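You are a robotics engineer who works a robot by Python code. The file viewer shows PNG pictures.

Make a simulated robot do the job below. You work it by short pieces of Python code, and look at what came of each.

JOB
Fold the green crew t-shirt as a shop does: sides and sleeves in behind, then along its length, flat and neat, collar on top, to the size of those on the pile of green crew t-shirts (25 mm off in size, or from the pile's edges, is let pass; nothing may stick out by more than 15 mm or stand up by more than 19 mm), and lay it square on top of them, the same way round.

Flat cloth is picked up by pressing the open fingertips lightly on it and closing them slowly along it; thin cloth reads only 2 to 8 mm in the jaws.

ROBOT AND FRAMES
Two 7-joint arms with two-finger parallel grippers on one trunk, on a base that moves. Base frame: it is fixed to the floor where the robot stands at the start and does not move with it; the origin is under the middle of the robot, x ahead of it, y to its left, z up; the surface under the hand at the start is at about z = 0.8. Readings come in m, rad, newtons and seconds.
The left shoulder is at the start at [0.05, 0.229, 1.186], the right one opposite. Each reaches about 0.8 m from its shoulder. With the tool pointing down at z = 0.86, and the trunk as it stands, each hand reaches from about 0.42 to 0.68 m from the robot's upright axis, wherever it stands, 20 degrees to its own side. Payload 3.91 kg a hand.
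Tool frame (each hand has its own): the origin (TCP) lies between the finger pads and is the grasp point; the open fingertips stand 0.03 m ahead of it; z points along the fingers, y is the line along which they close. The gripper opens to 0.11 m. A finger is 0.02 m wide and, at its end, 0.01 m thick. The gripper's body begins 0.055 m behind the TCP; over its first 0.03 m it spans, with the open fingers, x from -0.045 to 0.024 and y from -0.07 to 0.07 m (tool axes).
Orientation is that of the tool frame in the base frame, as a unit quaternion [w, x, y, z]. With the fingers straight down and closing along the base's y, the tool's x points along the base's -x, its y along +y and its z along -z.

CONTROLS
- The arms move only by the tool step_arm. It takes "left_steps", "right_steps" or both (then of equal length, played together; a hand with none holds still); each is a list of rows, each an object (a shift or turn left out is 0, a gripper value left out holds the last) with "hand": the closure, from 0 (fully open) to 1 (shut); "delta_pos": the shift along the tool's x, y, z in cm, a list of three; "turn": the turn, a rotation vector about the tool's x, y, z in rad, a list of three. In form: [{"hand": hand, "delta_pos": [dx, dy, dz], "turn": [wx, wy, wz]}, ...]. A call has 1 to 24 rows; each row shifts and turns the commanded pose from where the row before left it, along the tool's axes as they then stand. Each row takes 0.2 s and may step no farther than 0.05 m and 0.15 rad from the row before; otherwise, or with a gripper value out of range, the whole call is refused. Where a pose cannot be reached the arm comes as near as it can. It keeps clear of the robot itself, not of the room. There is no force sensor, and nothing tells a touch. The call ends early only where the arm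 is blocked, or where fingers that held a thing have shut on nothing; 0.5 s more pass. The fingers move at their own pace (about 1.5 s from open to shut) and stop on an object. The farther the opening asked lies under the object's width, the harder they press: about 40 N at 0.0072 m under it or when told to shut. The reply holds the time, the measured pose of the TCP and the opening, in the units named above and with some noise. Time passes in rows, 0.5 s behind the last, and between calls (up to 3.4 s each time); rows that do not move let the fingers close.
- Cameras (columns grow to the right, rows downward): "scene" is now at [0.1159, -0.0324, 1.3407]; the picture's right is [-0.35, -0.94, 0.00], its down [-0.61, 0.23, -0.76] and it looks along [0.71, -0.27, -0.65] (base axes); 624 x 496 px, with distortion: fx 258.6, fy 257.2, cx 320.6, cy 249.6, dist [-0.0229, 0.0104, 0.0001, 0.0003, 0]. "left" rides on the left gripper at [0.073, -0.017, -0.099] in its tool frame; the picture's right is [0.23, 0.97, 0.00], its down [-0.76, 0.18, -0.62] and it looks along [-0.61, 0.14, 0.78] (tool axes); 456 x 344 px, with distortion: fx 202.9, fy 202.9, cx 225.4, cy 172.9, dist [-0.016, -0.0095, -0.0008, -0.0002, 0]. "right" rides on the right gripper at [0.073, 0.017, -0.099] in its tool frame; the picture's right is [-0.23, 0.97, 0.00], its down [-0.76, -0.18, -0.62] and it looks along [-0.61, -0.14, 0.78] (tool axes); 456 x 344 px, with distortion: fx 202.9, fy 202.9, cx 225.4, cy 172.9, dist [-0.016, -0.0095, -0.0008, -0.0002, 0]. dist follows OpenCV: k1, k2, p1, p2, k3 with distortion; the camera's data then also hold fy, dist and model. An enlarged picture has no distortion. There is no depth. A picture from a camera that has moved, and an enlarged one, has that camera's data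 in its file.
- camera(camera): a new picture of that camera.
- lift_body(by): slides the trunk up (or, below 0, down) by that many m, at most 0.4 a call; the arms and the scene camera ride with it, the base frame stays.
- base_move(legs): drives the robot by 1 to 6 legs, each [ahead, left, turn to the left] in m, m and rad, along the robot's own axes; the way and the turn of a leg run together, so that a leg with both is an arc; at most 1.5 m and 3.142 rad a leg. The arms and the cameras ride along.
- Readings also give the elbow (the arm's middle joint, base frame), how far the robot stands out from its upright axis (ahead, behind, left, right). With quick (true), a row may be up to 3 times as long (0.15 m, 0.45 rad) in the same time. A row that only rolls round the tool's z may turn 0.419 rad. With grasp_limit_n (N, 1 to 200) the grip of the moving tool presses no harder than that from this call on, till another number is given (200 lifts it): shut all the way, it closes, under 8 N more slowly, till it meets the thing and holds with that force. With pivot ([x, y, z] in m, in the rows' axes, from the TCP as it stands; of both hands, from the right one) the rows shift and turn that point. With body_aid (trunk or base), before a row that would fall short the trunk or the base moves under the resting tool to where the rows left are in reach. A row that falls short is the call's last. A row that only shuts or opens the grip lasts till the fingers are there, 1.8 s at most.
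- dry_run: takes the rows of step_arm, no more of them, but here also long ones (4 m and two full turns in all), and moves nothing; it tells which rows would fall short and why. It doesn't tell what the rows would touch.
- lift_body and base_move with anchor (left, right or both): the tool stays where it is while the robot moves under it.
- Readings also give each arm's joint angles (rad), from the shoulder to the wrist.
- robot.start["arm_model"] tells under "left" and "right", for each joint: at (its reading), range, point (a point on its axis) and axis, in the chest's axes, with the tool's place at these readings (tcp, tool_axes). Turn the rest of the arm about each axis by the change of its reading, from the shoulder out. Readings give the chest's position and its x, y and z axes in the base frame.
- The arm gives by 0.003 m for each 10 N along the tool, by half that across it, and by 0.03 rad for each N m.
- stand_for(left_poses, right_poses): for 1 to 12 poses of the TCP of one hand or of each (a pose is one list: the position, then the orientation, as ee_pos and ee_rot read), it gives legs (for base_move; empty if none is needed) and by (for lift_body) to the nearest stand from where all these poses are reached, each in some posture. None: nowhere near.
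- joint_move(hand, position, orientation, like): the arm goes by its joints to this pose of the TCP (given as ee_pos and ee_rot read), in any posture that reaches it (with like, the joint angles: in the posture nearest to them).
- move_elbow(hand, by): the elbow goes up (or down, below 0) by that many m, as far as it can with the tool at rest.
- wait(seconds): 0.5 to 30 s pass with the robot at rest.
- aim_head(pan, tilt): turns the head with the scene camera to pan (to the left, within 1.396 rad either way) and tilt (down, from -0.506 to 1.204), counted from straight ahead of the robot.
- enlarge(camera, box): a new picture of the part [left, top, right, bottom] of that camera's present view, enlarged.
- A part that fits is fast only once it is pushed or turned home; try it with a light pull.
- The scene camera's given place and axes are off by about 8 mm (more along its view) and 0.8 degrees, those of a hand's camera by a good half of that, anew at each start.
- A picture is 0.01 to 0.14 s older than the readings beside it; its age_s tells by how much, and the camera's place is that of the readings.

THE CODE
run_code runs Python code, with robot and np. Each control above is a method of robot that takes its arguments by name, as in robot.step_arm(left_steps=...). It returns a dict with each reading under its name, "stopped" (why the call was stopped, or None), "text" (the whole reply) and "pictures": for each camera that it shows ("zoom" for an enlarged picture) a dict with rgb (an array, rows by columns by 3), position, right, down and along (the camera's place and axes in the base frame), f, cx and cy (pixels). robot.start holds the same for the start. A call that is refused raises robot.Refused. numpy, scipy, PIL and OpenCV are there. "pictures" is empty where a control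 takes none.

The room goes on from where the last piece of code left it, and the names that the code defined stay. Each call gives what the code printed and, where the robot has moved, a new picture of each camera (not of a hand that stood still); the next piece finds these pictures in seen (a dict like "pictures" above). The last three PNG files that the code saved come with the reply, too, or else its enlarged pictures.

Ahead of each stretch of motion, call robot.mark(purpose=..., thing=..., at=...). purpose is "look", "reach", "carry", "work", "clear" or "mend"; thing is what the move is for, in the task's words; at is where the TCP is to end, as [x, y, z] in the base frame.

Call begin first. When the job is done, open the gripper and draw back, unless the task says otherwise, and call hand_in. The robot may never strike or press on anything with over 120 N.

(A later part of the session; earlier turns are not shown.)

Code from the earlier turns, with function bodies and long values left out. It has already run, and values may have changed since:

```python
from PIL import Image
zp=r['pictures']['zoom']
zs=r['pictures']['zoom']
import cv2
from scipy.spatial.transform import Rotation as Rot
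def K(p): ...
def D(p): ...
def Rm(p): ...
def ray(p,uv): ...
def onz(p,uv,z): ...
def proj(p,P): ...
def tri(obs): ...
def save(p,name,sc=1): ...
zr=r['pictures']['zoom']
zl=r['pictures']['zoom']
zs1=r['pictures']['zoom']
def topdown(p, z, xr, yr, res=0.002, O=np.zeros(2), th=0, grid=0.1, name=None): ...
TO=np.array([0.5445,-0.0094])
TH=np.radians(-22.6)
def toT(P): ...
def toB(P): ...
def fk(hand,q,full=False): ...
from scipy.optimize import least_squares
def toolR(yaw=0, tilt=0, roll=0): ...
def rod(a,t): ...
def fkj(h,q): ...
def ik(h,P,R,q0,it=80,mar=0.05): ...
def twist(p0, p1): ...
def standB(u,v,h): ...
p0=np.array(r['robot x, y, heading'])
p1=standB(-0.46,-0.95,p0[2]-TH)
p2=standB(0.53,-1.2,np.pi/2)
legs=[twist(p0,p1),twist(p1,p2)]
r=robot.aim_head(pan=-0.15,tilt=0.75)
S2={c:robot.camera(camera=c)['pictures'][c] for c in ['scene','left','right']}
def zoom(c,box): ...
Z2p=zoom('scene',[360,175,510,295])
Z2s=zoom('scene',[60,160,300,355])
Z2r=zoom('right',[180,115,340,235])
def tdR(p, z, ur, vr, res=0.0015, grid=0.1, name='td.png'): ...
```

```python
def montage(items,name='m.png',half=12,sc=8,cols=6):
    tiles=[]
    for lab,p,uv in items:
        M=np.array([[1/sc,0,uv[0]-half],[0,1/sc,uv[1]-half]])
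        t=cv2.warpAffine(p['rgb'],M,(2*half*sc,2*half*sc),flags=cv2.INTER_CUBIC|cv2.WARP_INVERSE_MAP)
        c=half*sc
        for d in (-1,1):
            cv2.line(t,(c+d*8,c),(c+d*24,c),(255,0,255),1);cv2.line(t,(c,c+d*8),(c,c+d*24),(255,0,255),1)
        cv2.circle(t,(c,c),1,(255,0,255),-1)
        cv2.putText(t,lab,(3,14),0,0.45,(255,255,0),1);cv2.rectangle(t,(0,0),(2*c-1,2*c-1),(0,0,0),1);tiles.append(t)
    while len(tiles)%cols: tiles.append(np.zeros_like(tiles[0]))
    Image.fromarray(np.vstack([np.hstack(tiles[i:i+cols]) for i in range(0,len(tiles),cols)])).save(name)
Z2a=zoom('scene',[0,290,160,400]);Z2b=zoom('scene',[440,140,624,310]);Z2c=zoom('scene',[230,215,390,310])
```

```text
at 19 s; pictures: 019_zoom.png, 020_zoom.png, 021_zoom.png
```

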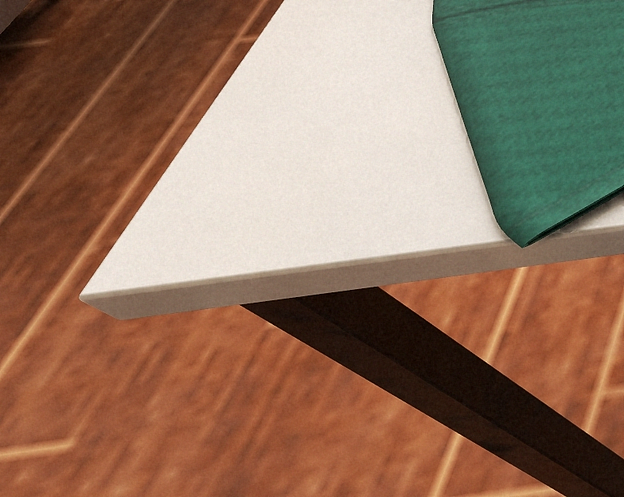

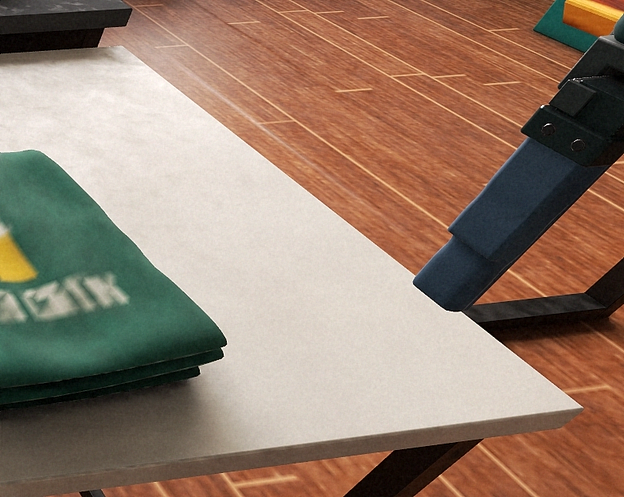

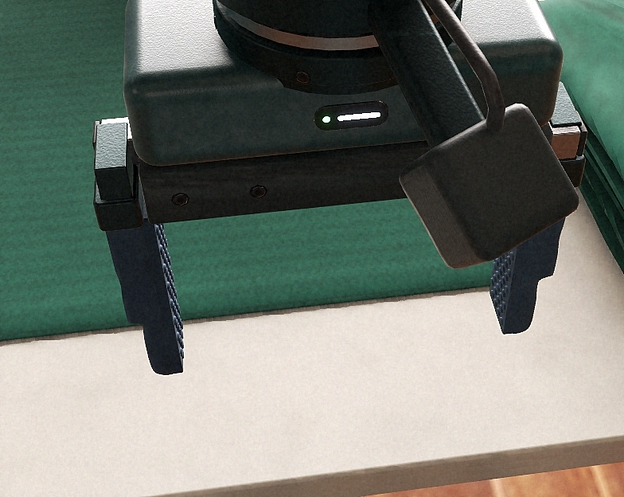

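```python
OBS=[]
def add(n,p,cam,d): 
    for k,uv in d.items(): OBS.append([n,p,cam,k,np.array(uv,float)])
add('zs',zs,'scene',dict(A=(23,399),B=(591,419),Dd=(112,75),C=(323,78),hf=(143,155),hn=(337,158),sn_top=(506,303),sn_bot=(422,252),an=(400,259),shn=(432,351),cl2=(354,380),cl1=(245,377)))
add('zs1',zs1,'scene',dict(A=(41,385),cl1=(480,345),af=(262,97),shf=(294,276)))
add('zp',zp,'scene',dict(C=(389,147),hn=(432,364)))
add('zr',zr,'right',dict(B=(25,80),A=(424,154),cl2=(196,142),cl1=(273,155),sn_top=(52,191),shn=(128,158)))
add('zl',zl,'left',dict(A=(404,232),cl1=(147,135)))
add('Z2s',Z2s,'scene',dict(A=(228,42),sf_top=(372,33),sf_bot=(444,50),af=(427,68),shf=(268,92),cl1=(187,153),cl2=(134,235),shn=(140,324),sn_top=(198,469),sn_bot=(381,364),an=(370,329)))
add('Z2a',Z2a,'scene',dict(B=(79,296),sn_top=(523,247)))
add('Z2b',Z2b,'scene',dict(Dd=(122,46),C=(583,408)))
add('S2l',S2['left'],'left',dict(B=(454,170),hn=(132,155),sn_top=(385,152)))
add('S2r',S2['right'],'right',dict(C=(68,153)))
it=[(o[0]+' '+o[3],o[1],o[4]) for o in OBS]
montage(it[:24],'m1.png');montage(it[24:],'m2.png')
```

```text
at 19 s; pictures: m1.png, m2.png
```

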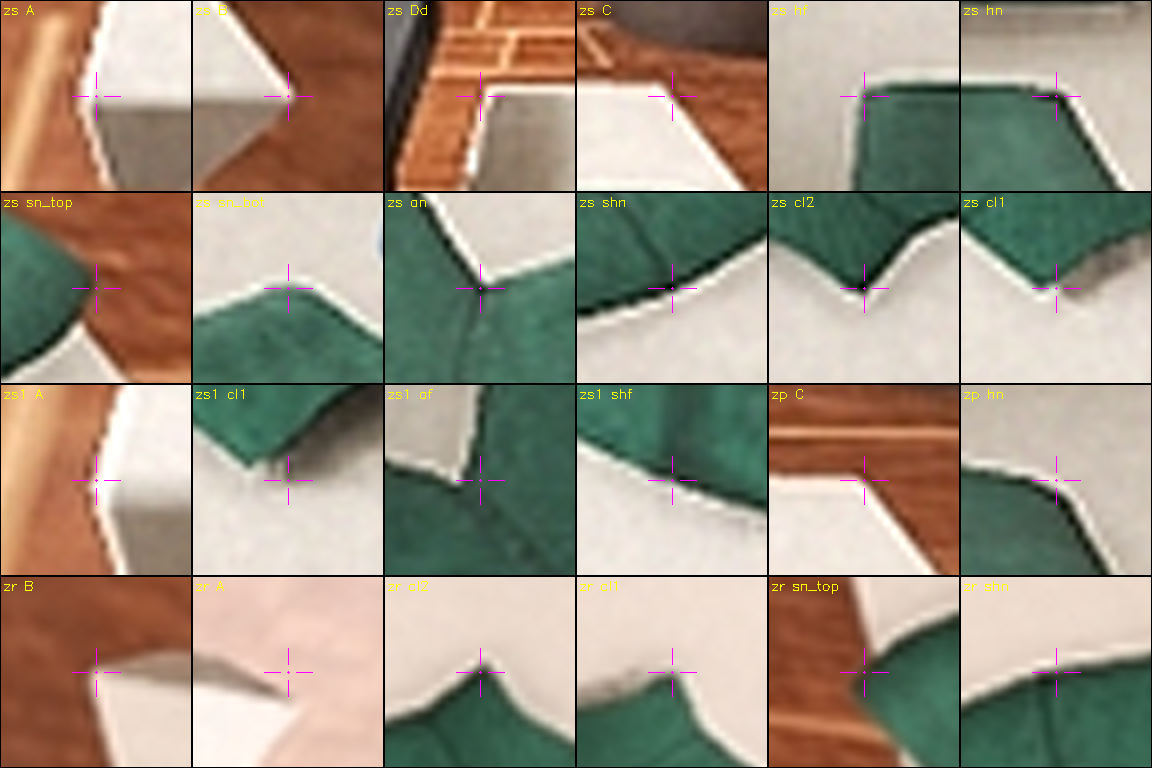

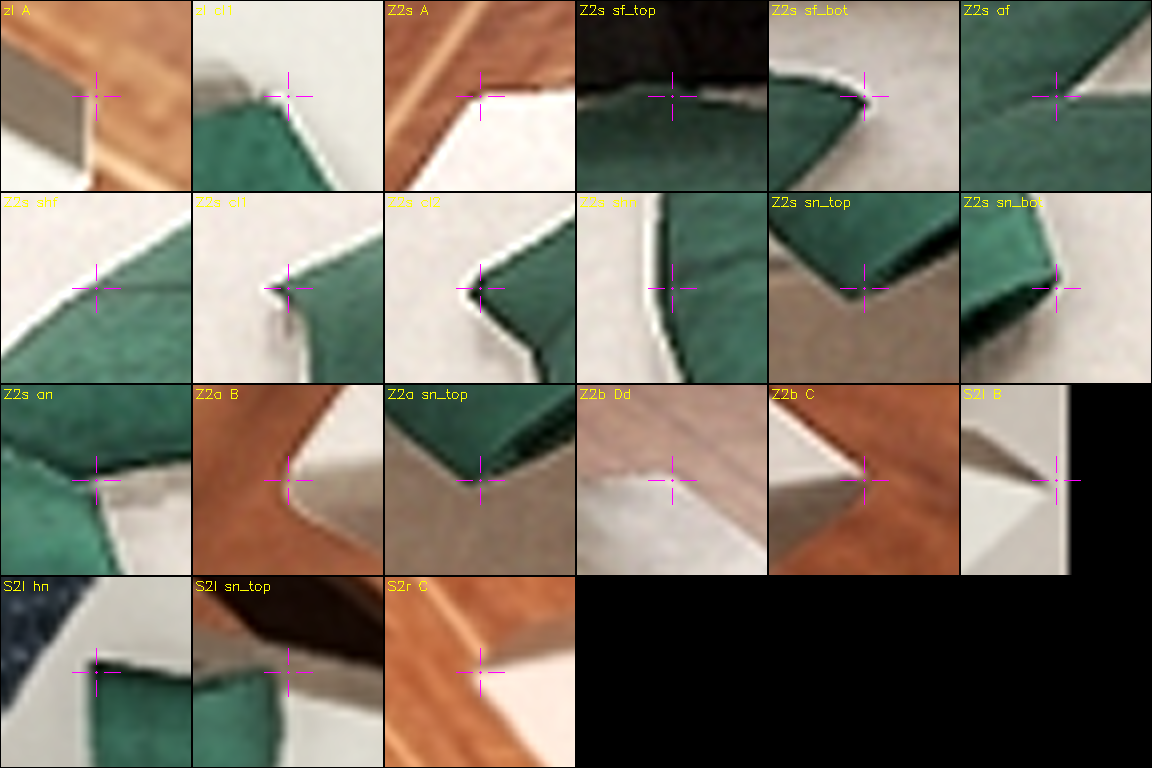

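```python
corr={('zs','A'):(-1.5,0.5),('zs','B'):(0.5,0),('zs','Dd'):(0.5,-1),('zs','C'):(-0.7,-1.3),('zs','hf'):(0,-0.7),('zs','hn'):(0.3,-0.8),('zs','sn_top'):(0,-1),('zs','sn_bot'):(0.7,-0.5),('zs','cl2'):(0,0.7),('zs','cl1'):(-1.5,0),
('zs1','A'):(-0.5,2.5),('zs1','cl1'):(-5,-1.7),('zs1','af'):(-2.5,0.7),('zs1','shf'):(0,0),('zp','hn'):(0.5,0),('zr','B'):(-1,0),('zr','A'):(2,3.7),('zr','cl2'):(0.3,-0.7),('zr','sn_top'):(-1.5,1.5),('zr','shn'):(-1.7,0),
('zl','A'):(-0.3,10),('zl','cl1'):(-2,0),('Z2s','A'):(-0.5,-0.5),('Z2s','sf_top'):(-3,-1.5),('Z2s','sf_bot'):(0.7,0.7),('Z2s','af'):(0.5,0),('Z2s','cl1'):(-1.7,0),('Z2s','cl2'):(-1.3,0.5),('Z2s','shn'):(-2,-1.5),('Z2s','sn_top'):(-1.3,1.5),('Z2s','an'):(0,-1),('Z2a','B'):(-1,0.5),('Z2a','sn_top'):(-1,0.7),('Z2b','Dd'):(0,-0.7),('Z2b','C'):(0.5,-0.3),('S2l','B'):(-0.5,1),('S2l','hn'):(-1,-1.3),('S2l','sn_top'):(-1,-0.7),('S2r','C'):(-0.5,-0.5)}
for o in OBS:
    if (o[0],o[3]) in corr: o[4]=o[4]+corr[(o[0],o[3])]
CAL={c:np.zeros(6) for c in ['scene','left','right']}
def fix(p,cam,cal=None):
    e=(CAL if cal is None else cal)[cam];R=Rm(p);R2=R@Rot.from_rotvec(e[3:]).as_matrix()
    q=dict(p);q['position']=p['position']+R@e[:3];q['right'],q['down'],q['along']=R2.T;return q
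def qR_(q): return Rot.from_quat([q[1],q[2],q[3],q[0]]).as_matrix()
names=sorted({o[3] for o in OBS});tabn=['A','B','C','Dd']
X0={n:np.mean([onz(o[1],o[4],0.83)[0] for o in OBS if o[3]==n],0) for n in names}
R2=r
def unpack(x):
    cal={c:x[6*i:6*i+6] for i,c in enumerate(['scene','left','right'])}
    zt=x[18];db=x[19:22];P={n:x[22+3*i:25+3*i] for i,n in enumerate(names)};return cal,zt,db,P
def res(x):
    cal,zt,db,P=unpack(x);out=[]
    for n,p,cam,k,uv in OBS:
        X=P[k].copy()
        if '2' in n:
            c0=np.array(R2['robot x, y, heading'][:2]);d=X[:2]-c0;X[:2]=c0+db[:2]+np.array([d[0]-db[2]*d[1],d[1]+db[2]*d[0]])
        sg=max(0.8,p['f']/400)*(1 if k in tabn else 1.5)
        out+=list((proj(fix(p,cam,cal),X)[0]-uv)/sg)
    for c in cal:
        k=1 if c=='scene' else 0.6
        out+=list(cal[c][:3]/(k*np.array([.005,.005,.008])))+list(cal[c][3:]/(k*0.009))
    out+=list(db/np.array([.004,.004,.004]))
    for n in names:
        out.append((P[n][2]-zt)/0.0005 if n in tabn else (P[n][2]-zt-(0.012 if n.startswith('cl') else 0.005))/(0.008 if n.startswith('cl') else 0.003))
    a,b,c,d=[P[n][:2] for n in tabn]
    out+=list((a+c-b-d)/0.001);out.append(np.dot(b-a,d-a)/0.002)
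    return np.array(out)
x0=np.r_[np.zeros(18),0.83,np.zeros(3),np.concatenate([X0[n] for n in names])]
sol=least_squares(res,x0,loss='soft_l1');cal,zt,db,PP=unpack(sol.x)
cov=np.linalg.inv(sol.jac.T@sol.jac)
print('zt',zt,np.sqrt(cov[18,18]),'db',db,'cost',sol.cost);print(cal)
for n in names: print(n,toT(PP[n]))
rr=res(sol.x)[:2*len(OBS)].reshape(-1,2)
for o,e in zip(OBS,rr):
    if np.abs(e).max()>1.3: print(o[0],o[3],e)
```

```text
zt 0.8016164829066522 0.004296745684698039 db [ 0.0028  0.0022 -0.0011] cost 12.738681736205999
{'scene': array([ 0.0005,  0.0011,  0.0196, -0.0218,  0.0012, -0.0011]), 'left': array([ 0.0033,  0.0073, -0.0018, -0.004 ,  0.0046, -0.0001]), 'right': array([ 0.0005, -0.0033,  0.0004,  0.0034,  0.0006, -0.0113])}
A [-0.0147 -0.0072  0.8017]
B [-0.017  -0.765   0.8017]
C [ 1.4003 -0.7692  0.8017]
Dd [ 1.4025 -0.0112  0.8016]
af [ 0.3186 -0.1427  0.806 ]
an [ 0.3192 -0.6415  0.8051]
cl1 [ 0.032  -0.3143  0.8046]
cl2 [ 0.0319 -0.4693  0.8059]
hf [ 0.7328 -0.1459  0.8066]
hn [ 0.7359 -0.6423  0.806 ]
sf_bot [ 0.3401 -0.096   0.8066]
sf_top [ 0.2099 -0.0131  0.8066]
shf [ 0.0943 -0.1805  0.805 ]
shn [ 0.0907 -0.6022  0.8061]
sn_bot [ 0.3384 -0.6892  0.8075]
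sn_top [ 0.2045 -0.7727  0.8059]
at 19 s; pictures: none, as the robot has not moved
```

```python
CAL.update({c:v.copy() for c,v in cal.items()})
def tipsW(rd,h,w=None):
    w=rd[h+'_width'] if w is None else w
    L=np.array([[sx*0.01,sy*w/2,0.03] for sy in (1,-1) for sx in (1,-1)])
    return np.array(rd[h+'_ee_pos'])+L@qR_(rd[h+'_ee_rot']).T
it=[]
for lab,p,cam,h in [('Z2c',Z2c,'scene','left'),('Z2b',Z2b,'scene','right'),('l',S2['left'],'left','left'),('r',S2['right'],'right','right')]:
    for uv in proj(fix(p,cam),tipsW(R2,h)): it.append((lab,p,uv))
montage(it,'m1.png',half=20,sc=5,cols=4)
# pile: logo corners
for nm,a,b,c in [('glass bl',(272,254),(331,241),(258,257)),('glass br',(321,247),(323,225),(217,259))]:
    print(nm,toT(tri([(fix(Z2p,'scene'),a),(fix(Z2r,'right'),c)])[0]))
print('corner',toT(tri([(fix(Z2p,'scene'),(591,343)),(fix(Z2r,'right'),(37,148))])[0]))
a=tdR(fix(Z2p,'scene'),0.87,(0.7,1.2),(-0.8,-0.25),res=0.001,grid=0.05,name=None)
b=tdR(fix(zp,'scene'),0.87,(0.7,1.2),(-0.8,-0.25),res=0.001,grid=0.05,name=None)
c=tdR(fix(Z2r,'right'),0.87,(0.7,1.2),(-0.8,-0.25),res=0.001,grid=0.05,name=None)
Image.fromarray(np.hstack([a,b,c])).save('td.png')
```

```text
glass bl [ 0.9188 -0.5739  0.873 ]
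glass br [ 0.9547 -0.5728  0.8706]
corner [ 1.087  -0.6859  0.8464]
at 19 s; pictures: m1.png, td.png
```

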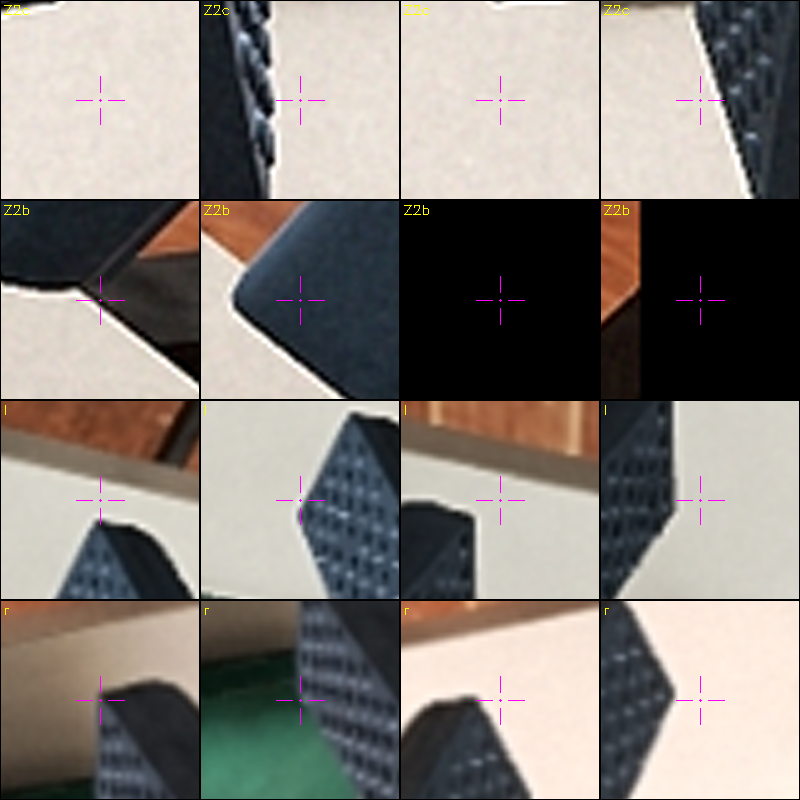

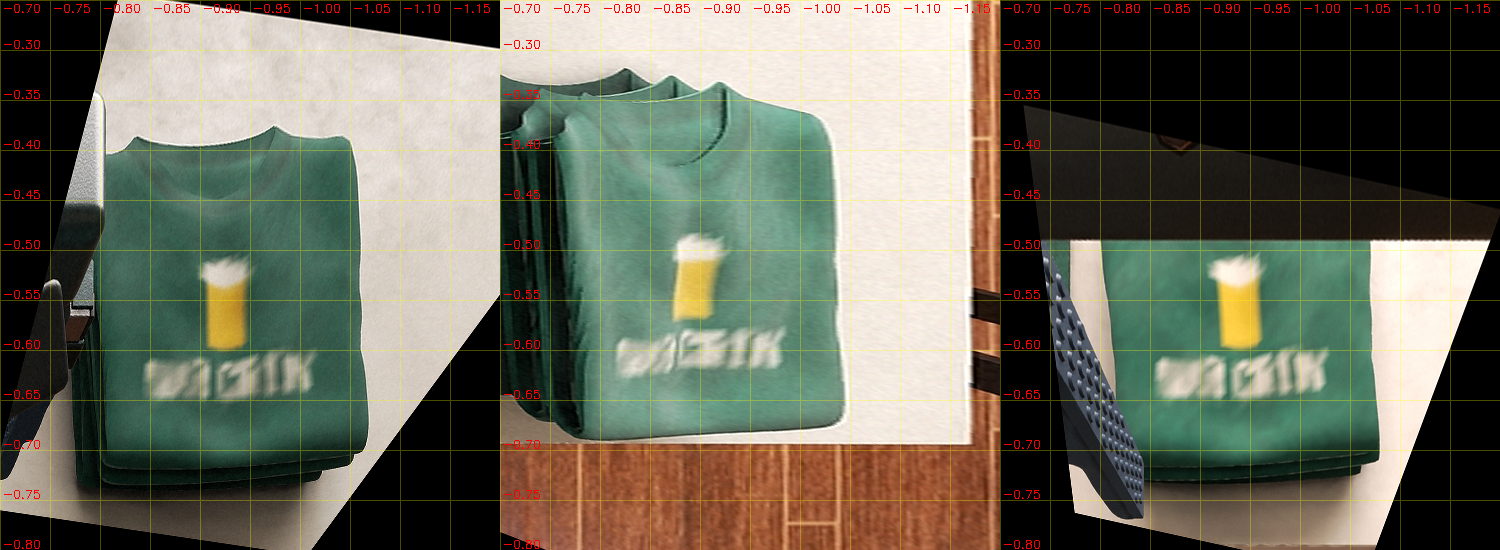

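```python
for lab,p,cam,h in [('Z2c',Z2c,'scene','left'),('Z2b',Z2b,'scene','right'),('l',S2['left'],'left','left'),('r',S2['right'],'right','right')]:
    print(lab,p['f'],proj(fix(p,cam),tipsW(R2,h)).round(1).tolist(),proj(p,tipsW(R2,h)).round(1).tolist())
Z2f=zoom('scene',[245,255,305,303]);Z2g=zoom('scene',[330,248,390,296])
Zl=zoom('left',[90,80,340,240])
```

```text
Z2c 1004.8 [[190.7, 391.7], [188.6, 344.9], [504.3, 353.8], [490.4, 309.9]] [[201.7, 406.0], [199.4, 361.6], [499.7, 369.8], [486.5, 328.1]]
Z2b 742.6 [[465.1, 313.2], [425.9, 282.1], [682.3, 288.2], [635.6, 259.3]] [[423.3, 330.5], [387.4, 301.1], [629.6, 306.6], [586.7, 279.2]]
l 202.9 [[296.0, 137.7], [285.1, 159.2], [143.5, 104.5], [143.9, 131.1]] [[302.2, 147.9], [290.8, 169.0], [148.5, 115.7], [148.6, 141.6]]
r 202.9 [[302.4, 120.1], [302.2, 145.8], [148.3, 150.6], [159.6, 171.6]] [[302.5, 113.7], [302.5, 139.7], [149.1, 146.4], [160.5, 167.5]]
at 19 s; pictures: 022_zoom.png, 023_zoom.png, 024_zoom.png
```

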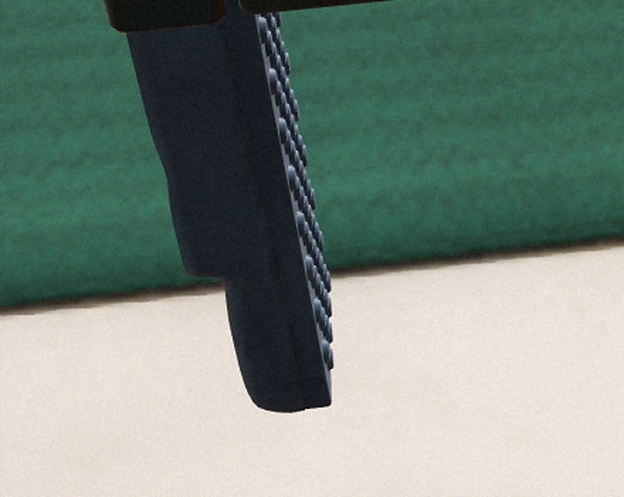

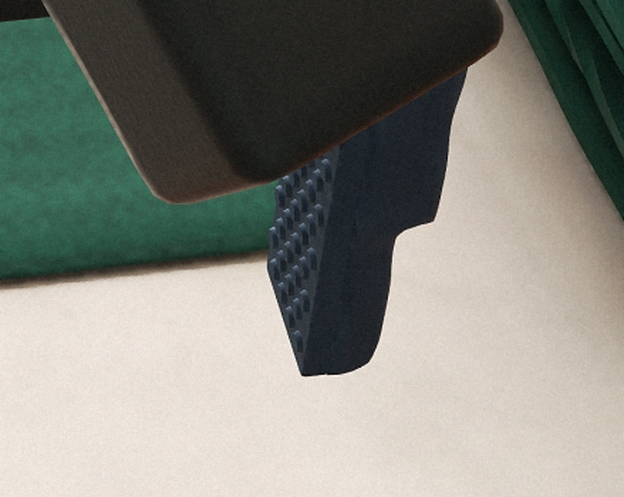

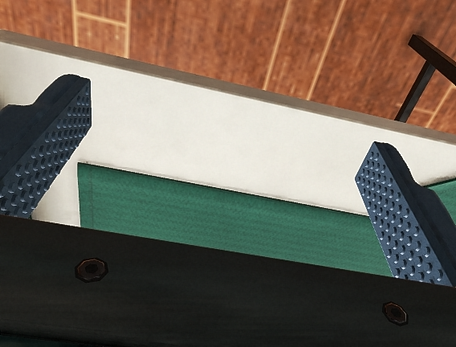

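```python
FOB=[(Z2f,'scene','left',1,1,(331,405),R2),(Z2g,'scene','left',1,-1,(304,375),R2),(Z2g,'scene','left',-1,-1,(267,267),R2),
(Zl,'left','left',1,-1,(90,80),R2),(Zl,'left','left',-1,-1,(91,124),R2),(Zl,'left','left',1,1,(375,141),R2),(Zl,'left','left',-1,1,(354,179),R2),
(Z2b,'scene','right',1,1,(462,311),R2),
(S2['right'],'right','right',1,1,(302.4,118.8),R2),(S2['right'],'right','right',-1,1,(301.5,145),R2),(S2['right'],'right','right',1,-1,(143.5,150),R2),(S2['right'],'right','right',-1,-1,(154.5,170),R2)]
add('zp',zp,'scene',dict(p_gl=(339,239),p_gr=(329,225),p_c1=(94,220)))
add('Z2p',Z2p,'scene',dict(p_gl=(272,254),p_gr=(321,247),p_c1=(231,66)))
add('Z2r',Z2r,'right',dict(p_gl=(252,216),p_gr=(207,223)))
add('Z2l',Zl,'left',dict(hn=(78,162)))
montage([(o[0]+' '+o[3],o[1],o[4]) for o in OBS[-9:]]+[('f',f[0],f[5]) for f in FOB],'m1.png',half=16,sc=6)
```

```text
at 19 s; pictures: m1.png
```

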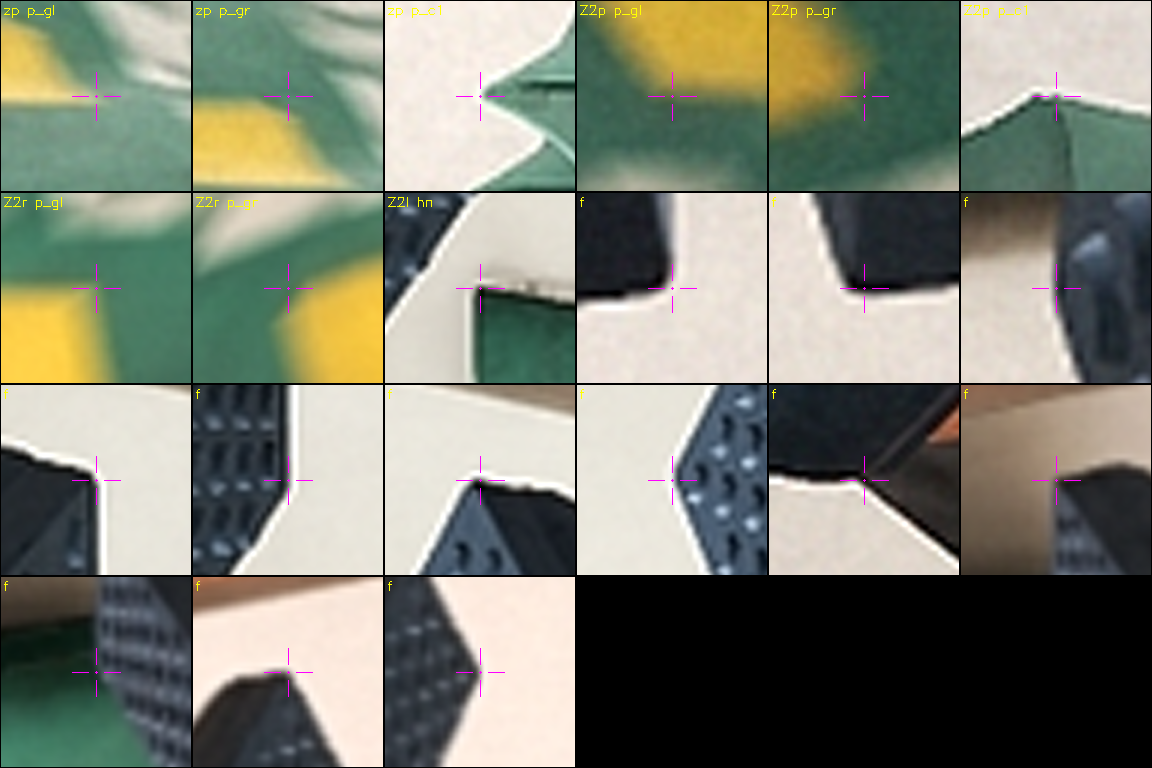

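```python
for o in OBS:
    c={('zp','p_gl'):(-3,1),('zp','p_gr'):(-2,0.5),('Z2p','p_gl'):(-2,-1),('Z2p','p_gr'):(1,0),('Z2p','p_c1'):(-3,0),('Z2r','p_gr'):(-2,1),('Z2r','p_gl'):(-1,0)}.get((o[0],o[3]))
    if c: o[4]=o[4]+c
names=sorted({o[3] for o in OBS})
X0={n:np.mean([onz(fix(o[1],o[2]),o[4],0.85 if n.startswith('p_') else 0.8)[0] for o in OBS if o[3]==n],0) for n in names}
def res(x):
    cal,zt,db,P=unpack(x);out=[];ex=x[-9:];fg=ex[:3];ae={'left':ex[3:6],'right':ex[6:9]}
    def sh(p,cam,second):
        q=fix(p,cam,cal)
        if cam!='scene':
            a=1.174 if second else 0
            q['position']=q['position']+Rot.from_euler('z',a).apply(ae[cam])
        return q
    for n,p,cam,k,uv in OBS:
        X=P[k].copy()
        if '2' in n:
            c0=np.array(R2['robot x, y, heading'][:2]);d=X[:2]-c0;X[:2]=c0+db[:2]+np.array([d[0]-db[2]*d[1],d[1]+db[2]*d[0]])
        sg=max(0.7,p['f']/500)*(1 if k in tabn else 1.5)
        out+=list((proj(sh(p,cam,'2' in n),X)[0]-uv)/sg)
    for p,cam,h,sx,sy,uv,rd in FOB:
        X=np.array(rd[h+'_ee_pos'])+qR_(rd[h+'_ee_rot'])@(np.array([sx,sy,1])*fg)+Rot.from_euler('z',1.174).apply(ae[h])
        out+=list((proj(sh(p,cam,True),X)[0]-uv)/max(1,p['f']/400))
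    for c in cal:
        k=1 if c=='scene' else 0.6
        out+=list(cal[c][:3]/(k*np.array([.005,.005,.008])))+list(cal[c][3:]/(k*0.009))
    out+=list(db/np.array([.003,.003,.003]))
    out+=list((fg-[0.01,0.056,0.03])/np.array([.002,.002,.001]))+list(ex[3:]/0.0025)
    for n in names:
        if n.startswith('p_'): continue
        out.append((P[n][2]-zt)/0.0005 if n in tabn else (P[n][2]-zt-(0.008 if n.startswith('cl') else 0.004))/(0.005 if n.startswith('cl') else 0.003))
    a,b,c,d=[P[n][:2] for n in tabn]
    out+=list((a+c-b-d)/0.001);out.append(np.dot(b-a,d-a)/0.002)
    return np.array(out)
x0=np.r_[np.concatenate([CAL[c] for c in ['scene','left','right']]),0.8,np.zeros(3),np.concatenate([X0[n] for n in names]),0.01,0.056,0.03,np.zeros(6)]
sol=least_squares(res,x0,loss='soft_l1',x_scale=0.005);cal,zt,db,PP=unpack(sol.x)
cov=np.linalg.inv(sol.jac.T@sol.jac)
print('zt',zt,np.sqrt(cov[18,18]),'db',db,'cost',sol.cost,sol.x[-9:]);print(cal)
for n in names: print(n,toT(PP[n]))
rr=res(sol.x)[:2*(len(OBS)+len(FOB))].reshape(-1,2)
for o,e in zip(OBS,rr):
    if np.abs(e).max()>1.3: print(o[0],o[3],e)
print(rr[len(OBS):])
```

```text
zt 0.7992766869208967 0.0030297291613922356 db [ 0.      0.0006 -0.001 ] cost 19.451935002093695 [ 0.0096  0.0564  0.0299  0.002   0.002   0.0027 -0.002   0.0006 -0.0012]
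{'scene': array([ 0.0001,  0.0044,  0.0181, -0.0214, -0.0004, -0.0015]), 'left': array([ 0.0049,  0.0058, -0.0007,  0.0041,  0.0047, -0.0016]), 'right': array([ 0.0027, -0.0022,  0.0011,  0.0062, -0.0004, -0.0132])}
A [-0.0171 -0.0054  0.7993]
B [-0.0186 -0.7649  0.7993]
C [ 1.4018 -0.7677  0.7993]
Dd [ 1.4034 -0.0081  0.7993]
af [ 0.3174 -0.1408  0.803 ]
an [ 0.3184 -0.6407  0.8019]
cl1 [ 0.0302 -0.3131  0.8028]
cl2 [ 0.0299 -0.4683  0.8034]
hf [ 0.7344 -0.1435  0.8033]
hn [ 0.7344 -0.6408  0.8032]
p_c1 [ 0.9956 -0.337   0.8411]
p_gl [ 0.9174 -0.5814  0.8518]
p_gr [ 0.9585 -0.5788  0.8502]
sf_bot [ 0.3385 -0.0918  0.8033]
sf_top [ 0.2074 -0.0084  0.8033]
shf [ 0.0925 -0.1791  0.8019]
shn [ 0.0892 -0.6015  0.8032]
sn_bot [ 0.3379 -0.6886  0.8047]
sn_top [ 0.2035 -0.7723  0.8031]
[[-0.1454  0.1565]
 [ 0.122   0.455 ]
 [ 0.3828  0.2132]
 [-0.2375 -0.412 ]
 [ 0.2555  1.9112]
 [-0.8004  0.2657]
 [ 1.1087 -0.4796]
 [ 0.1484  0.0294]
 [-0.4103  0.1358]
 [ 0.2776 -0.964 ]
 [ 0.1531  0.2235]
 [ 0.3225  0.5927]]
at 19 s; pictures: none, as the robot has not moved
```

```python
CAL.update({c:v.copy() for c,v in cal.items()});ZT=0.7995
a=tdR(fix(Z2p,'scene'),0.845,(0.73,1.17),(-0.76,-0.28),res=0.0009,grid=0.05,name=None)
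b=tdR(fix(zp,'scene'),0.845,(0.73,1.17),(-0.76,-0.28),res=0.0009,grid=0.05,name=None)
c=tdR(fix(Z2r,'right'),0.845,(0.73,1.17),(-0.76,-0.28),res=0.0009,grid=0.05,name=None)
Image.fromarray(np.hstack([a,b,c])).save('td.png')
a=tdR(fix(Z2s,'scene'),0.803,(-0.05,0.8),(-0.8,0.02),res=0.0012,grid=0.05,name=None)
b=tdR(fix(zs,'scene'),0.803,(-0.05,0.8),(-0.8,0.02),res=0.0012,grid=0.05,name=None)
Image.fromarray(np.hstack([a,b])).save('td2.png')
Zh=zoom('left',[110,135,170,185])
```

```text
at 19 s; pictures: td.png, td2.png
```

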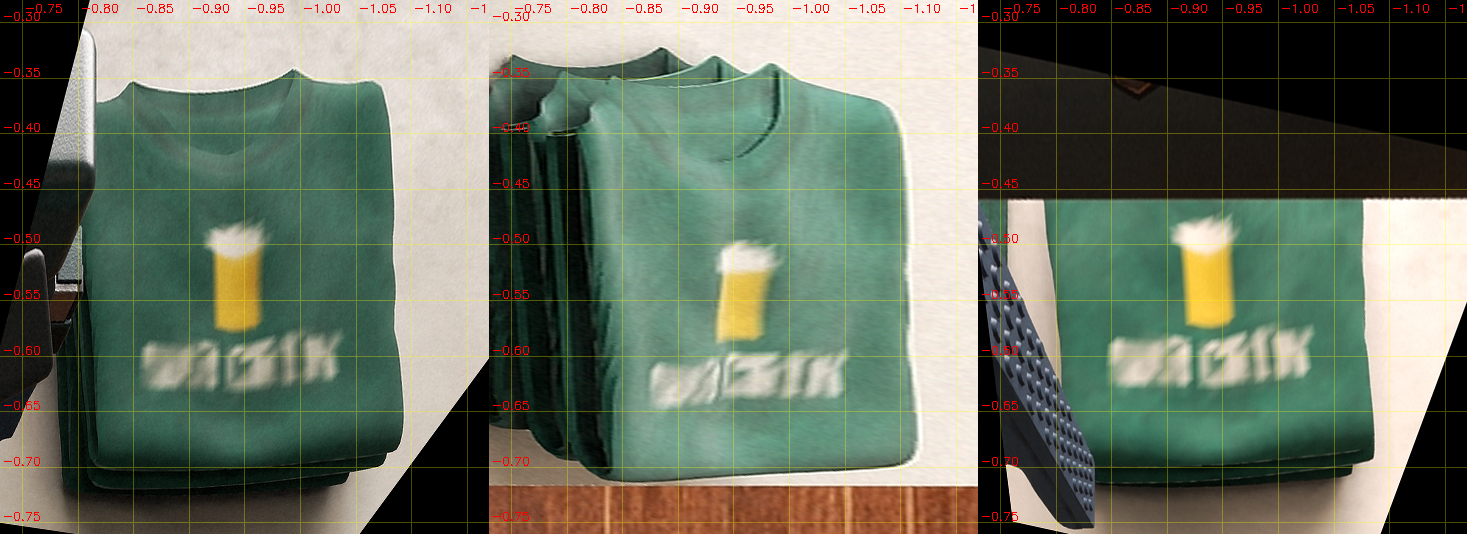

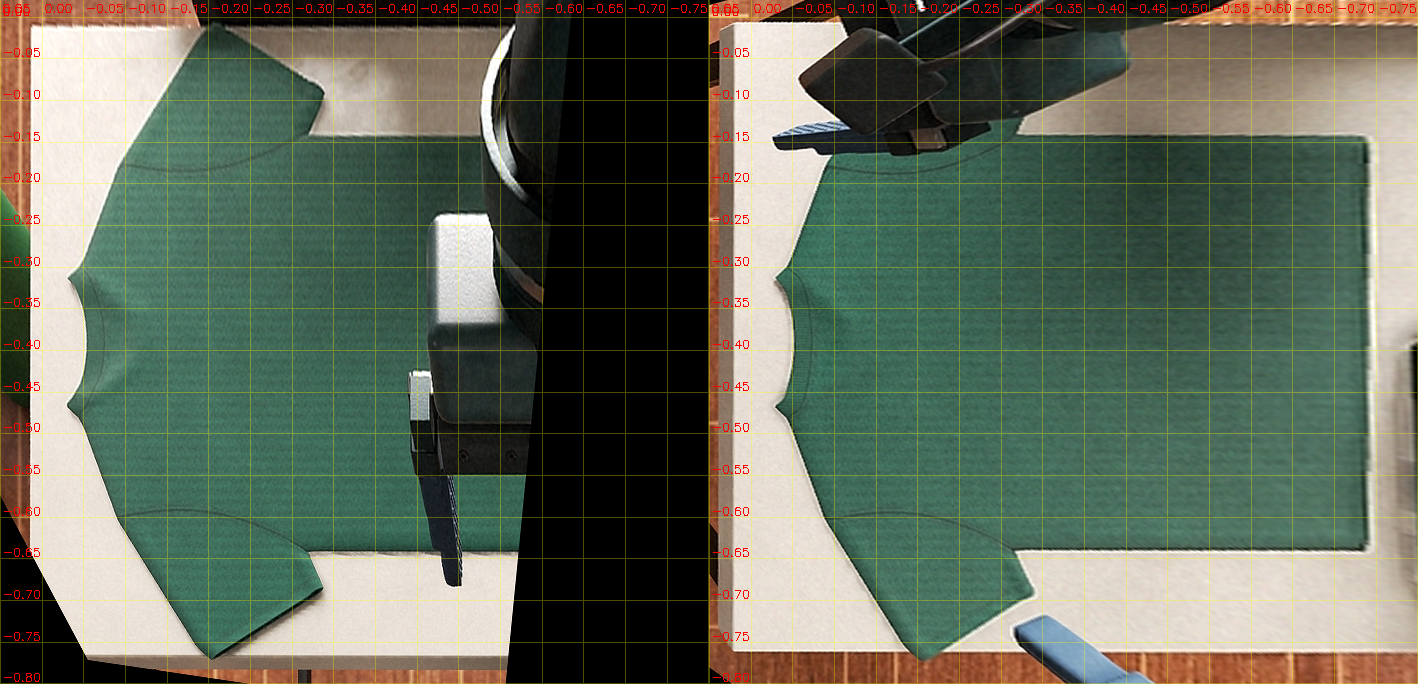

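```python
Za=zoom('scene',[115,275,235,350]);Zb=zoom('left',[125,140,305,200]);Zc=zoom('scene',[372,245,452,295])
```

```text
at 19 s; pictures: 026_zoom.png, 027_zoom.png, 028_zoom.png
```

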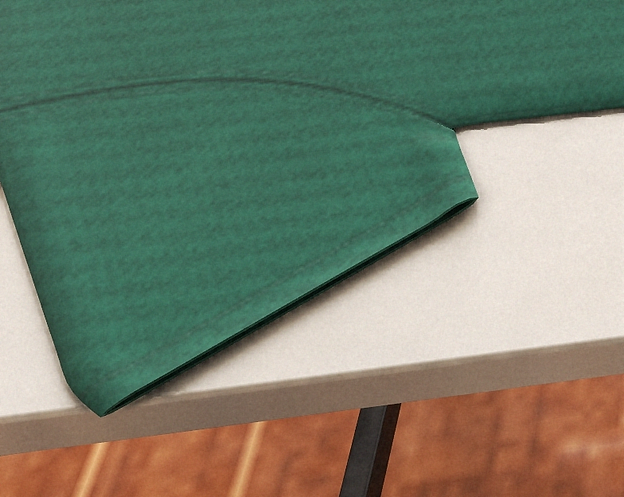

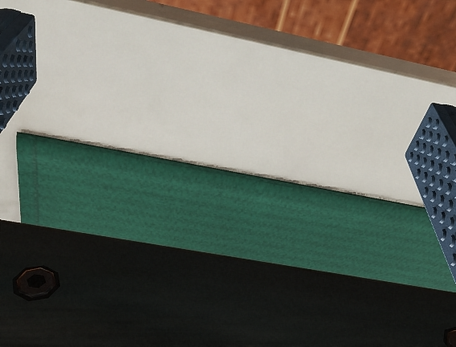

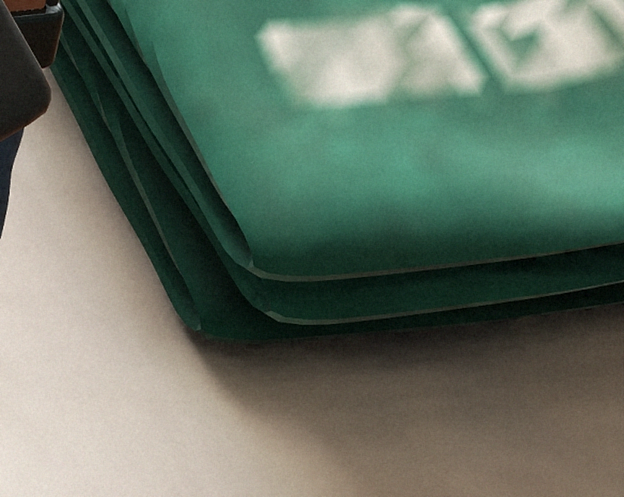

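```python
HB=TH+np.pi/2   # heading that faces +v
def RT(yaw=0,lean=(0,0),flip=False):
    """tool orientation: fingers down; yaw 0 = closing along u, camera toward -v. lean=(du,dv): fingertips lean toward +u,+v (rad)"""
    R=toolR(HB+yaw)
    du,dv=lean
    ax=Rot.from_euler('z',TH).apply([dv,-du,0])
    return Rot.from_rotvec(ax).as_matrix()@R
def quat(R):
    q=Rot.from_matrix(R).as_quat();return [float(q[3]),float(q[0]),float(q[1]),float(q[2])]
def tcpB(tip,R): return toB(np.array(tip,float))-R[:,2]*0.03
def pose7(tip,R): return [float(x) for x in tcpB(tip,R)]+quat(R)
def after(legs,p):
    p=np.array(p,float)
    for a,l,t in legs:
        k=1 if abs(t)<1e-6 else np.sin(t/2)/(t/2);c,s_=np.cos(p[2]+t/2),np.sin(p[2]+t/2)
        p=p+[k*(c*a-s_*l),k*(s_*a+c*l),t]
    return np.r_[toT(p[:2]),np.degrees(p[2]-TH)]
print(RT(0,(0,0.3))[:,2],Rot.from_euler('z',-TH).apply(RT(0,(0,0.3))[:,2]),Rot.from_euler('z',-TH).apply(RT(0,(0.3,0))[:,2]))
for vs in [-0.42,-0.37,-0.32,-0.27,-0.22]:
    o=robot.stand_for(left_poses=[pose7([0.215,vs,0.8],RT(np.pi/2))],right_poses=[pose7([0.715,vs-0.11,0.8],RT(np.pi/2))])
    print(vs,{k:v for k,v in o.items() if k not in('pictures','text')},o['text'] if vs==-0.42 else '')
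    if o.get('legs') is not None: print(after(o['legs'],R2['robot x, y, heading']))
```

```text
[ 0.1136  0.2728 -0.9553] [-0.      0.2955 -0.9553] [ 0.2955 -0.     -0.9553]
-0.42 {'stopped': None, 'legs': [[0.3, 0.0, 0.0]], 'by': 0.0} legs: [[0.3, 0.0, 0.0]]
by: 0.0
[ 0.5423 -0.8989 89.8652]
-0.37 {'stopped': None, 'legs': [[0.3, 0.075, 0.0]], 'by': -0.1} 
[ 0.4673 -0.8987 89.8652]
-0.32 {'stopped': None, 'legs': [[0.3, 0.075, 0.0]], 'by': -0.1} 
[ 0.4673 -0.8987 89.8652]
-0.27 {'stopped': None, 'legs': [[0.3, 0.075, 0.0]], 'by': -0.2} 
[ 0.4673 -0.8987 89.8652]
-0.22 {'stopped': None, 'legs': None, 'by': None}
at 19 s; pictures: scene
```

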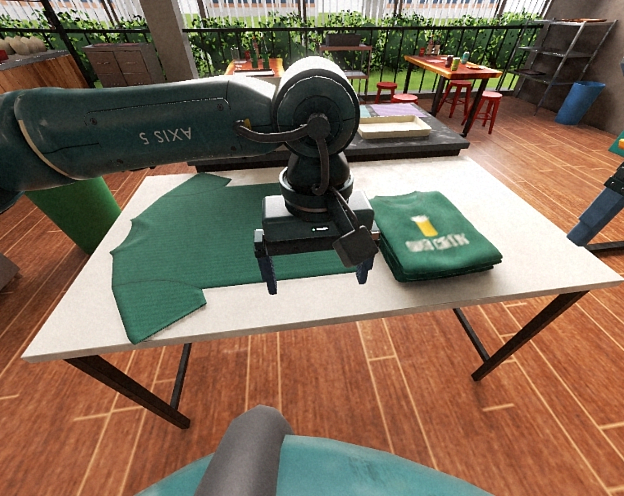

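```python
def sf(l=None,rr=None):
    kw={}
    if l: kw['left_poses']=l
    if rr: kw['right_poses']=rr
    o=robot.stand_for(**kw)
    return (o['legs'],o['by'],after(o['legs'],CUR['robot x, y, heading']) if o['legs'] is not None else None)
CUR=R2
for tip in [[-0.6,-0.9,0.9],[0.215,-0.55,0.8],[0.215,-0.5,0.8],[0.215,-0.2,0.8],[0.6,-0.2,0.8],[0.6,-0.1,0.8],[0.6,0.0,0.8]]:
    print(tip,sf([pose7(tip,RT(np.pi/2))]))
```

```text
[-0.6, -0.9, 0.9] ([[0.0, 0.525, 0.0]], 0.0, array([ 0.0166, -1.1977, 89.8652]))
[0.215, -0.55, 0.8] ([[0.15, 0.0, 0.0]], 0.0, array([ 0.542 , -1.0489, 89.8652]))
[0.215, -0.5, 0.8] ([[0.225, 0.0, 0.0]], 0.0, array([ 0.5422, -0.9739, 89.8652]))
[0.215, -0.2, 0.8] ([[0.225, 0.225, 0.0], [0.0, 0.0, -1.047]], -0.3, array([ 0.3172, -0.9734, 29.8766]))
[0.6, -0.2, 0.8] ([[0.225, 0.0, 0.0], [0.0, 0.0, -1.571]], -0.1, array([ 0.5422, -0.9739, -0.1464]))
[0.6, -0.1, 0.8] (None, None, None)
[0.6, 0.0, 0.8] (None, None, None)
at 19 s; pictures: scene
```

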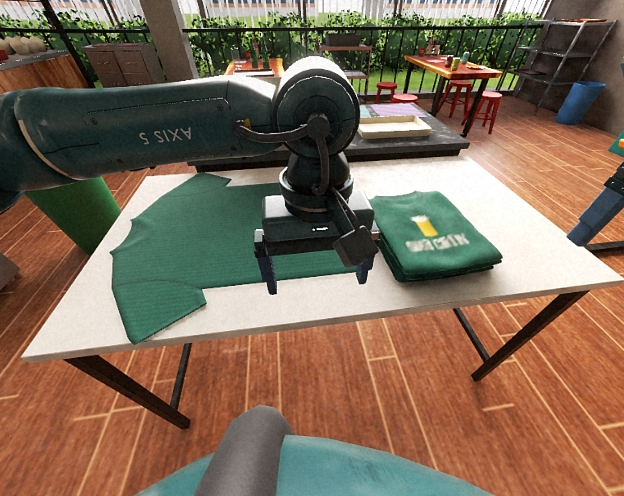

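```python
from scipy.interpolate import PchipInterpolator
from scipy.spatial.transform import Slerp
CMD={}
def sync(rd,hands=('left','right')):
    global CUR
    CUR=rd
    for h in hands: CMD[h]=[np.array(rd[h+'_ee_pos'],float),qR_(rd[h+'_ee_rot']),CMD[h][2] if h in CMD else 0.11]
sync(R2)
def tipT(h,rd=None):
    if rd is None: P,R=CMD[h][:2]
    else: P,R=np.array(rd[h+'_ee_pos']),qR_(rd[h+'_ee_rot'])
    return toT(P+R[:,2]*0.03)
def path(h,wps,n,ease=True,ts=None,start=None):
    """wps: list of (tip uvz, R or None, opening or None); returns n poses"""
    st=CMD[h] if start is None else start
    tips=[toT(st[0]+st[1][:,2]*0.03)];Rs=[st[1]];ws=[st[2]]
    for t,R,w in wps:
        tips.append(np.array(t,float));Rs.append(Rs[-1] if R is None else R);ws.append(ws[-1] if w is None else w)
    tips=np.array(tips)
    if ts is None:
        d=np.linalg.norm(np.diff(tips,axis=0),axis=1)+1e-4;ts=np.r_[0,np.cumsum(d)]/d.sum()
    else: ts=np.r_[0,ts]
    x=np.arange(1,n+1)/n
    if ease: x=0.5*x+0.5*(0.5-0.5*np.cos(np.pi*x))
    x=np.clip(x,0,1)
    T=PchipInterpolator(ts,tips)(x);RR=Slerp(ts,Rot.from_matrix(Rs))(x).as_matrix();W=np.interp(x,ts,ws)
    return [[tcpB(t,R),R,float(w)] for t,R,w in zip(T,RR,W)]
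def rows(h,poses,start=None):
    P,R,w0=CMD[h] if start is None else start;out=[]
    for P2,R2_,w in poses:
        row={'delta_pos':[float(x) for x in 100*R.T@(P2-P)],'turn':[float(x) for x in Rot.from_matrix(R.T@R2_).as_rotvec()]}
        if abs(w-w0)>1e-6: row['hand']=float(np.clip(1-w/0.11,0,1))
        out.append(row);P,R,w0=P2,R2_,w
    return out
def mx(rw): return round(max(np.linalg.norm(x['delta_pos']) for x in rw),2),round(max(np.linalg.norm(x['turn']) for x in rw),3)
def dry(L=None,Rr=None):
    kw={}
    if L: kw['left_steps']=rows('left',L)
    if Rr: kw['right_steps']=rows('right',Rr)
    print({k:mx(v) for k,v in kw.items()})
    o=robot.dry_run(**kw);print(o['text']);return o
def report(rd):
    print('stopped:',rd['stopped'],'t',rd['time'],'base',after([],rd['robot x, y, heading']),'chest z',rd['chest position'][2])
    for h in ('left','right'):
        e=Rot.from_matrix(CMD[h][1].T@qR_(rd[h+'_ee_rot'])).as_rotvec()
        print(h,'tip',tipT(h,rd),'err mm',((tipT(h,rd)-tipT(h))*1000).round(1),'rot err',e.round(3),'w',rd[h+'_width'],'q',rd[h+'_joint angles'],'elb',toT(rd[h+'_elbow']).round(2))
def go(L=None,Rr=None,quiet=False,**kw):
    global CUR
    if L: kw['left_steps']=rows('left',L)
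    if Rr: kw['right_steps']=rows('right',Rr)
    o=robot.step_arm(**kw)
    if L: CMD['left']=list(L[-1])
    if Rr: CMD['right']=list(Rr[-1])
    CUR=o
    if not quiet or o['stopped']: report(o)
    if o['stopped']: print(o['text']); raise RuntimeError('stopped')
    return o
def mark(purpose,thing,poses): robot.mark(purpose=purpose,thing=thing,at=[float(x) for x in poses[-1][0]])
RL=RT(np.pi/2);RR_=RT(-np.pi/2)
L=path('left',[([0.26,-0.74,0.89],RT(np.pi/2*0.9),0.055),([0.215,-0.726,ZT+0.015],RL,0.05)],18)
Rr=path('right',[([0.74,-0.66,0.95],RT(-np.pi/2*0.8),0.045),([0.716,-0.627,ZT+0.015],RR_,0.036)],18)
dry(L,Rr);
```

```text
{'left_steps': (np.float64(3.28), np.float64(0.124)), 'right_steps': (np.float64(3.5), np.float64(0.126))}
every row is in reach
at 19 s; pictures: scene
```

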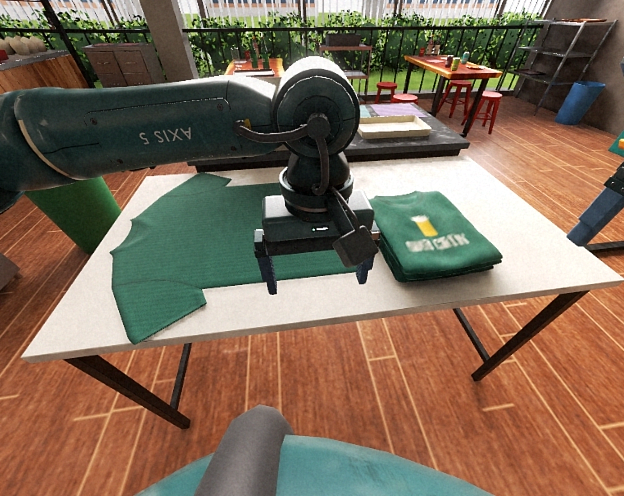

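```python
Ld=L[2::3]+path('left',[([0.215,-0.935,ZT+0.02],RL,None)],5,start=L[-1])
Rd=Rr[2::3]+path('right',[([0.716,-0.83,ZT+0.02],RR_,None)],5,start=Rr[-1])
o=dry(Ld,Rd)
mark('reach','near sleeve and hem of the green crew t-shirt',L)
o=go(L,Rr)
```

```text
{'left_steps': (np.float64(9.77), np.float64(0.364)), 'right_steps': (np.float64(10.24), np.float64(0.368))}
every row is in reach
stopped: None t 23.5 base [ 0.5416 -1.1989 89.8652] chest z 1.1855
left tip [ 0.2153 -0.7248  0.8142] err mm [ 0.3  1.2 -0.3] rot err [-0.002 -0.002  0.002] w 0.0518 q [1.304, 0.974, -1.679, 1.571, -1.728, 1.248, -0.942] elb [ 0.07 -0.96  1.13]
right tip [ 0.7156 -0.6272  0.8141] err mm [-0.4 -0.2 -0.4] rot err [ 0.002 -0.002  0.002] w 0.035 q [1.229, 0.426, -1.452, 1.07, -1.834, 1.401, -0.92] elb [ 0.88 -0.87  1.09]
at 24 s; pictures: scene, right, left
```

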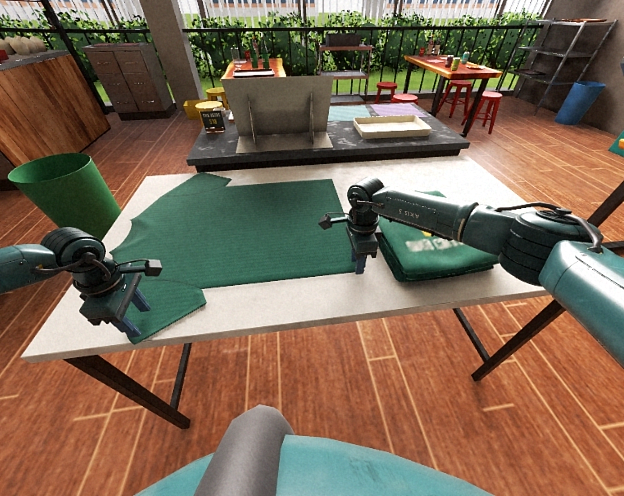

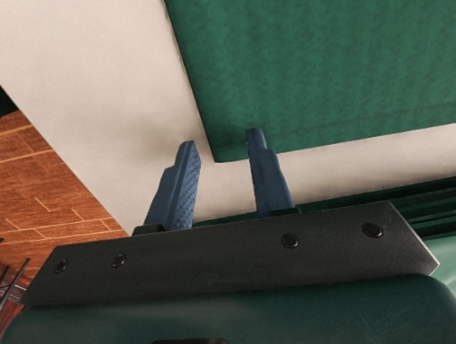

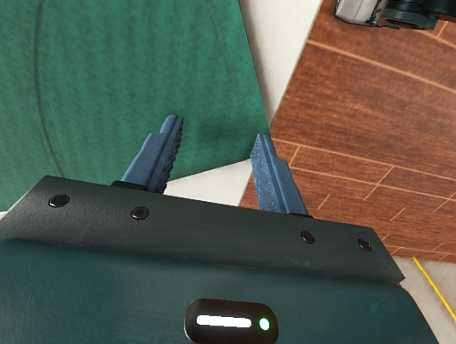

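```python
def handtd(h,z,half=0.07,res=0.00025,box=[120,40,340,205],rd=None,w=None,p=None):
    rd=rd or CUR
    p=fix(zoom(h,box) if p is None else p,h);t=tipT(h,rd)
    ur=(t[0]-half,t[0]+half);vr=(t[1]-half,t[1]+half)
    im=tdR(p,z,ur,vr,res=res,grid=0.02,name=None).copy()
    w=rd[h+'_width'] if w is None else w
    for sy in (1,-1):
        Lc=np.array([[0.01,sy*w/2,0.03],[-0.01,sy*w/2,0.03],[-0.01,sy*(w/2+0.01),0.03],[0.01,sy*(w/2+0.01),0.03]])
        Wc=toT(np.array(rd[h+'_ee_pos'])+Lc@qR_(rd[h+'_ee_rot']).T)
        pts=np.c_[(Wc[:,0]-ur[0])/res,(vr[1]-Wc[:,1])/res].astype(np.int32)
        cv2.polylines(im,[pts],True,(255,0,255),1)
    return im
def hs(*ims):
    H=min(i.shape[0] for i in ims);return np.hstack([i[:H] for i in ims])
Image.fromarray(hs(handtd('left',0.803),handtd('right',0.803))).save('td.png')
S3=robot.camera(camera='scene')['pictures']['scene']
tdR(fix(S3,'scene'),0.803,(-0.1,1.2),(-0.85,0.05),res=0.0012,grid=0.05,name='td2.png');
```

```text
at 24 s; pictures: td.png, td2.png
```

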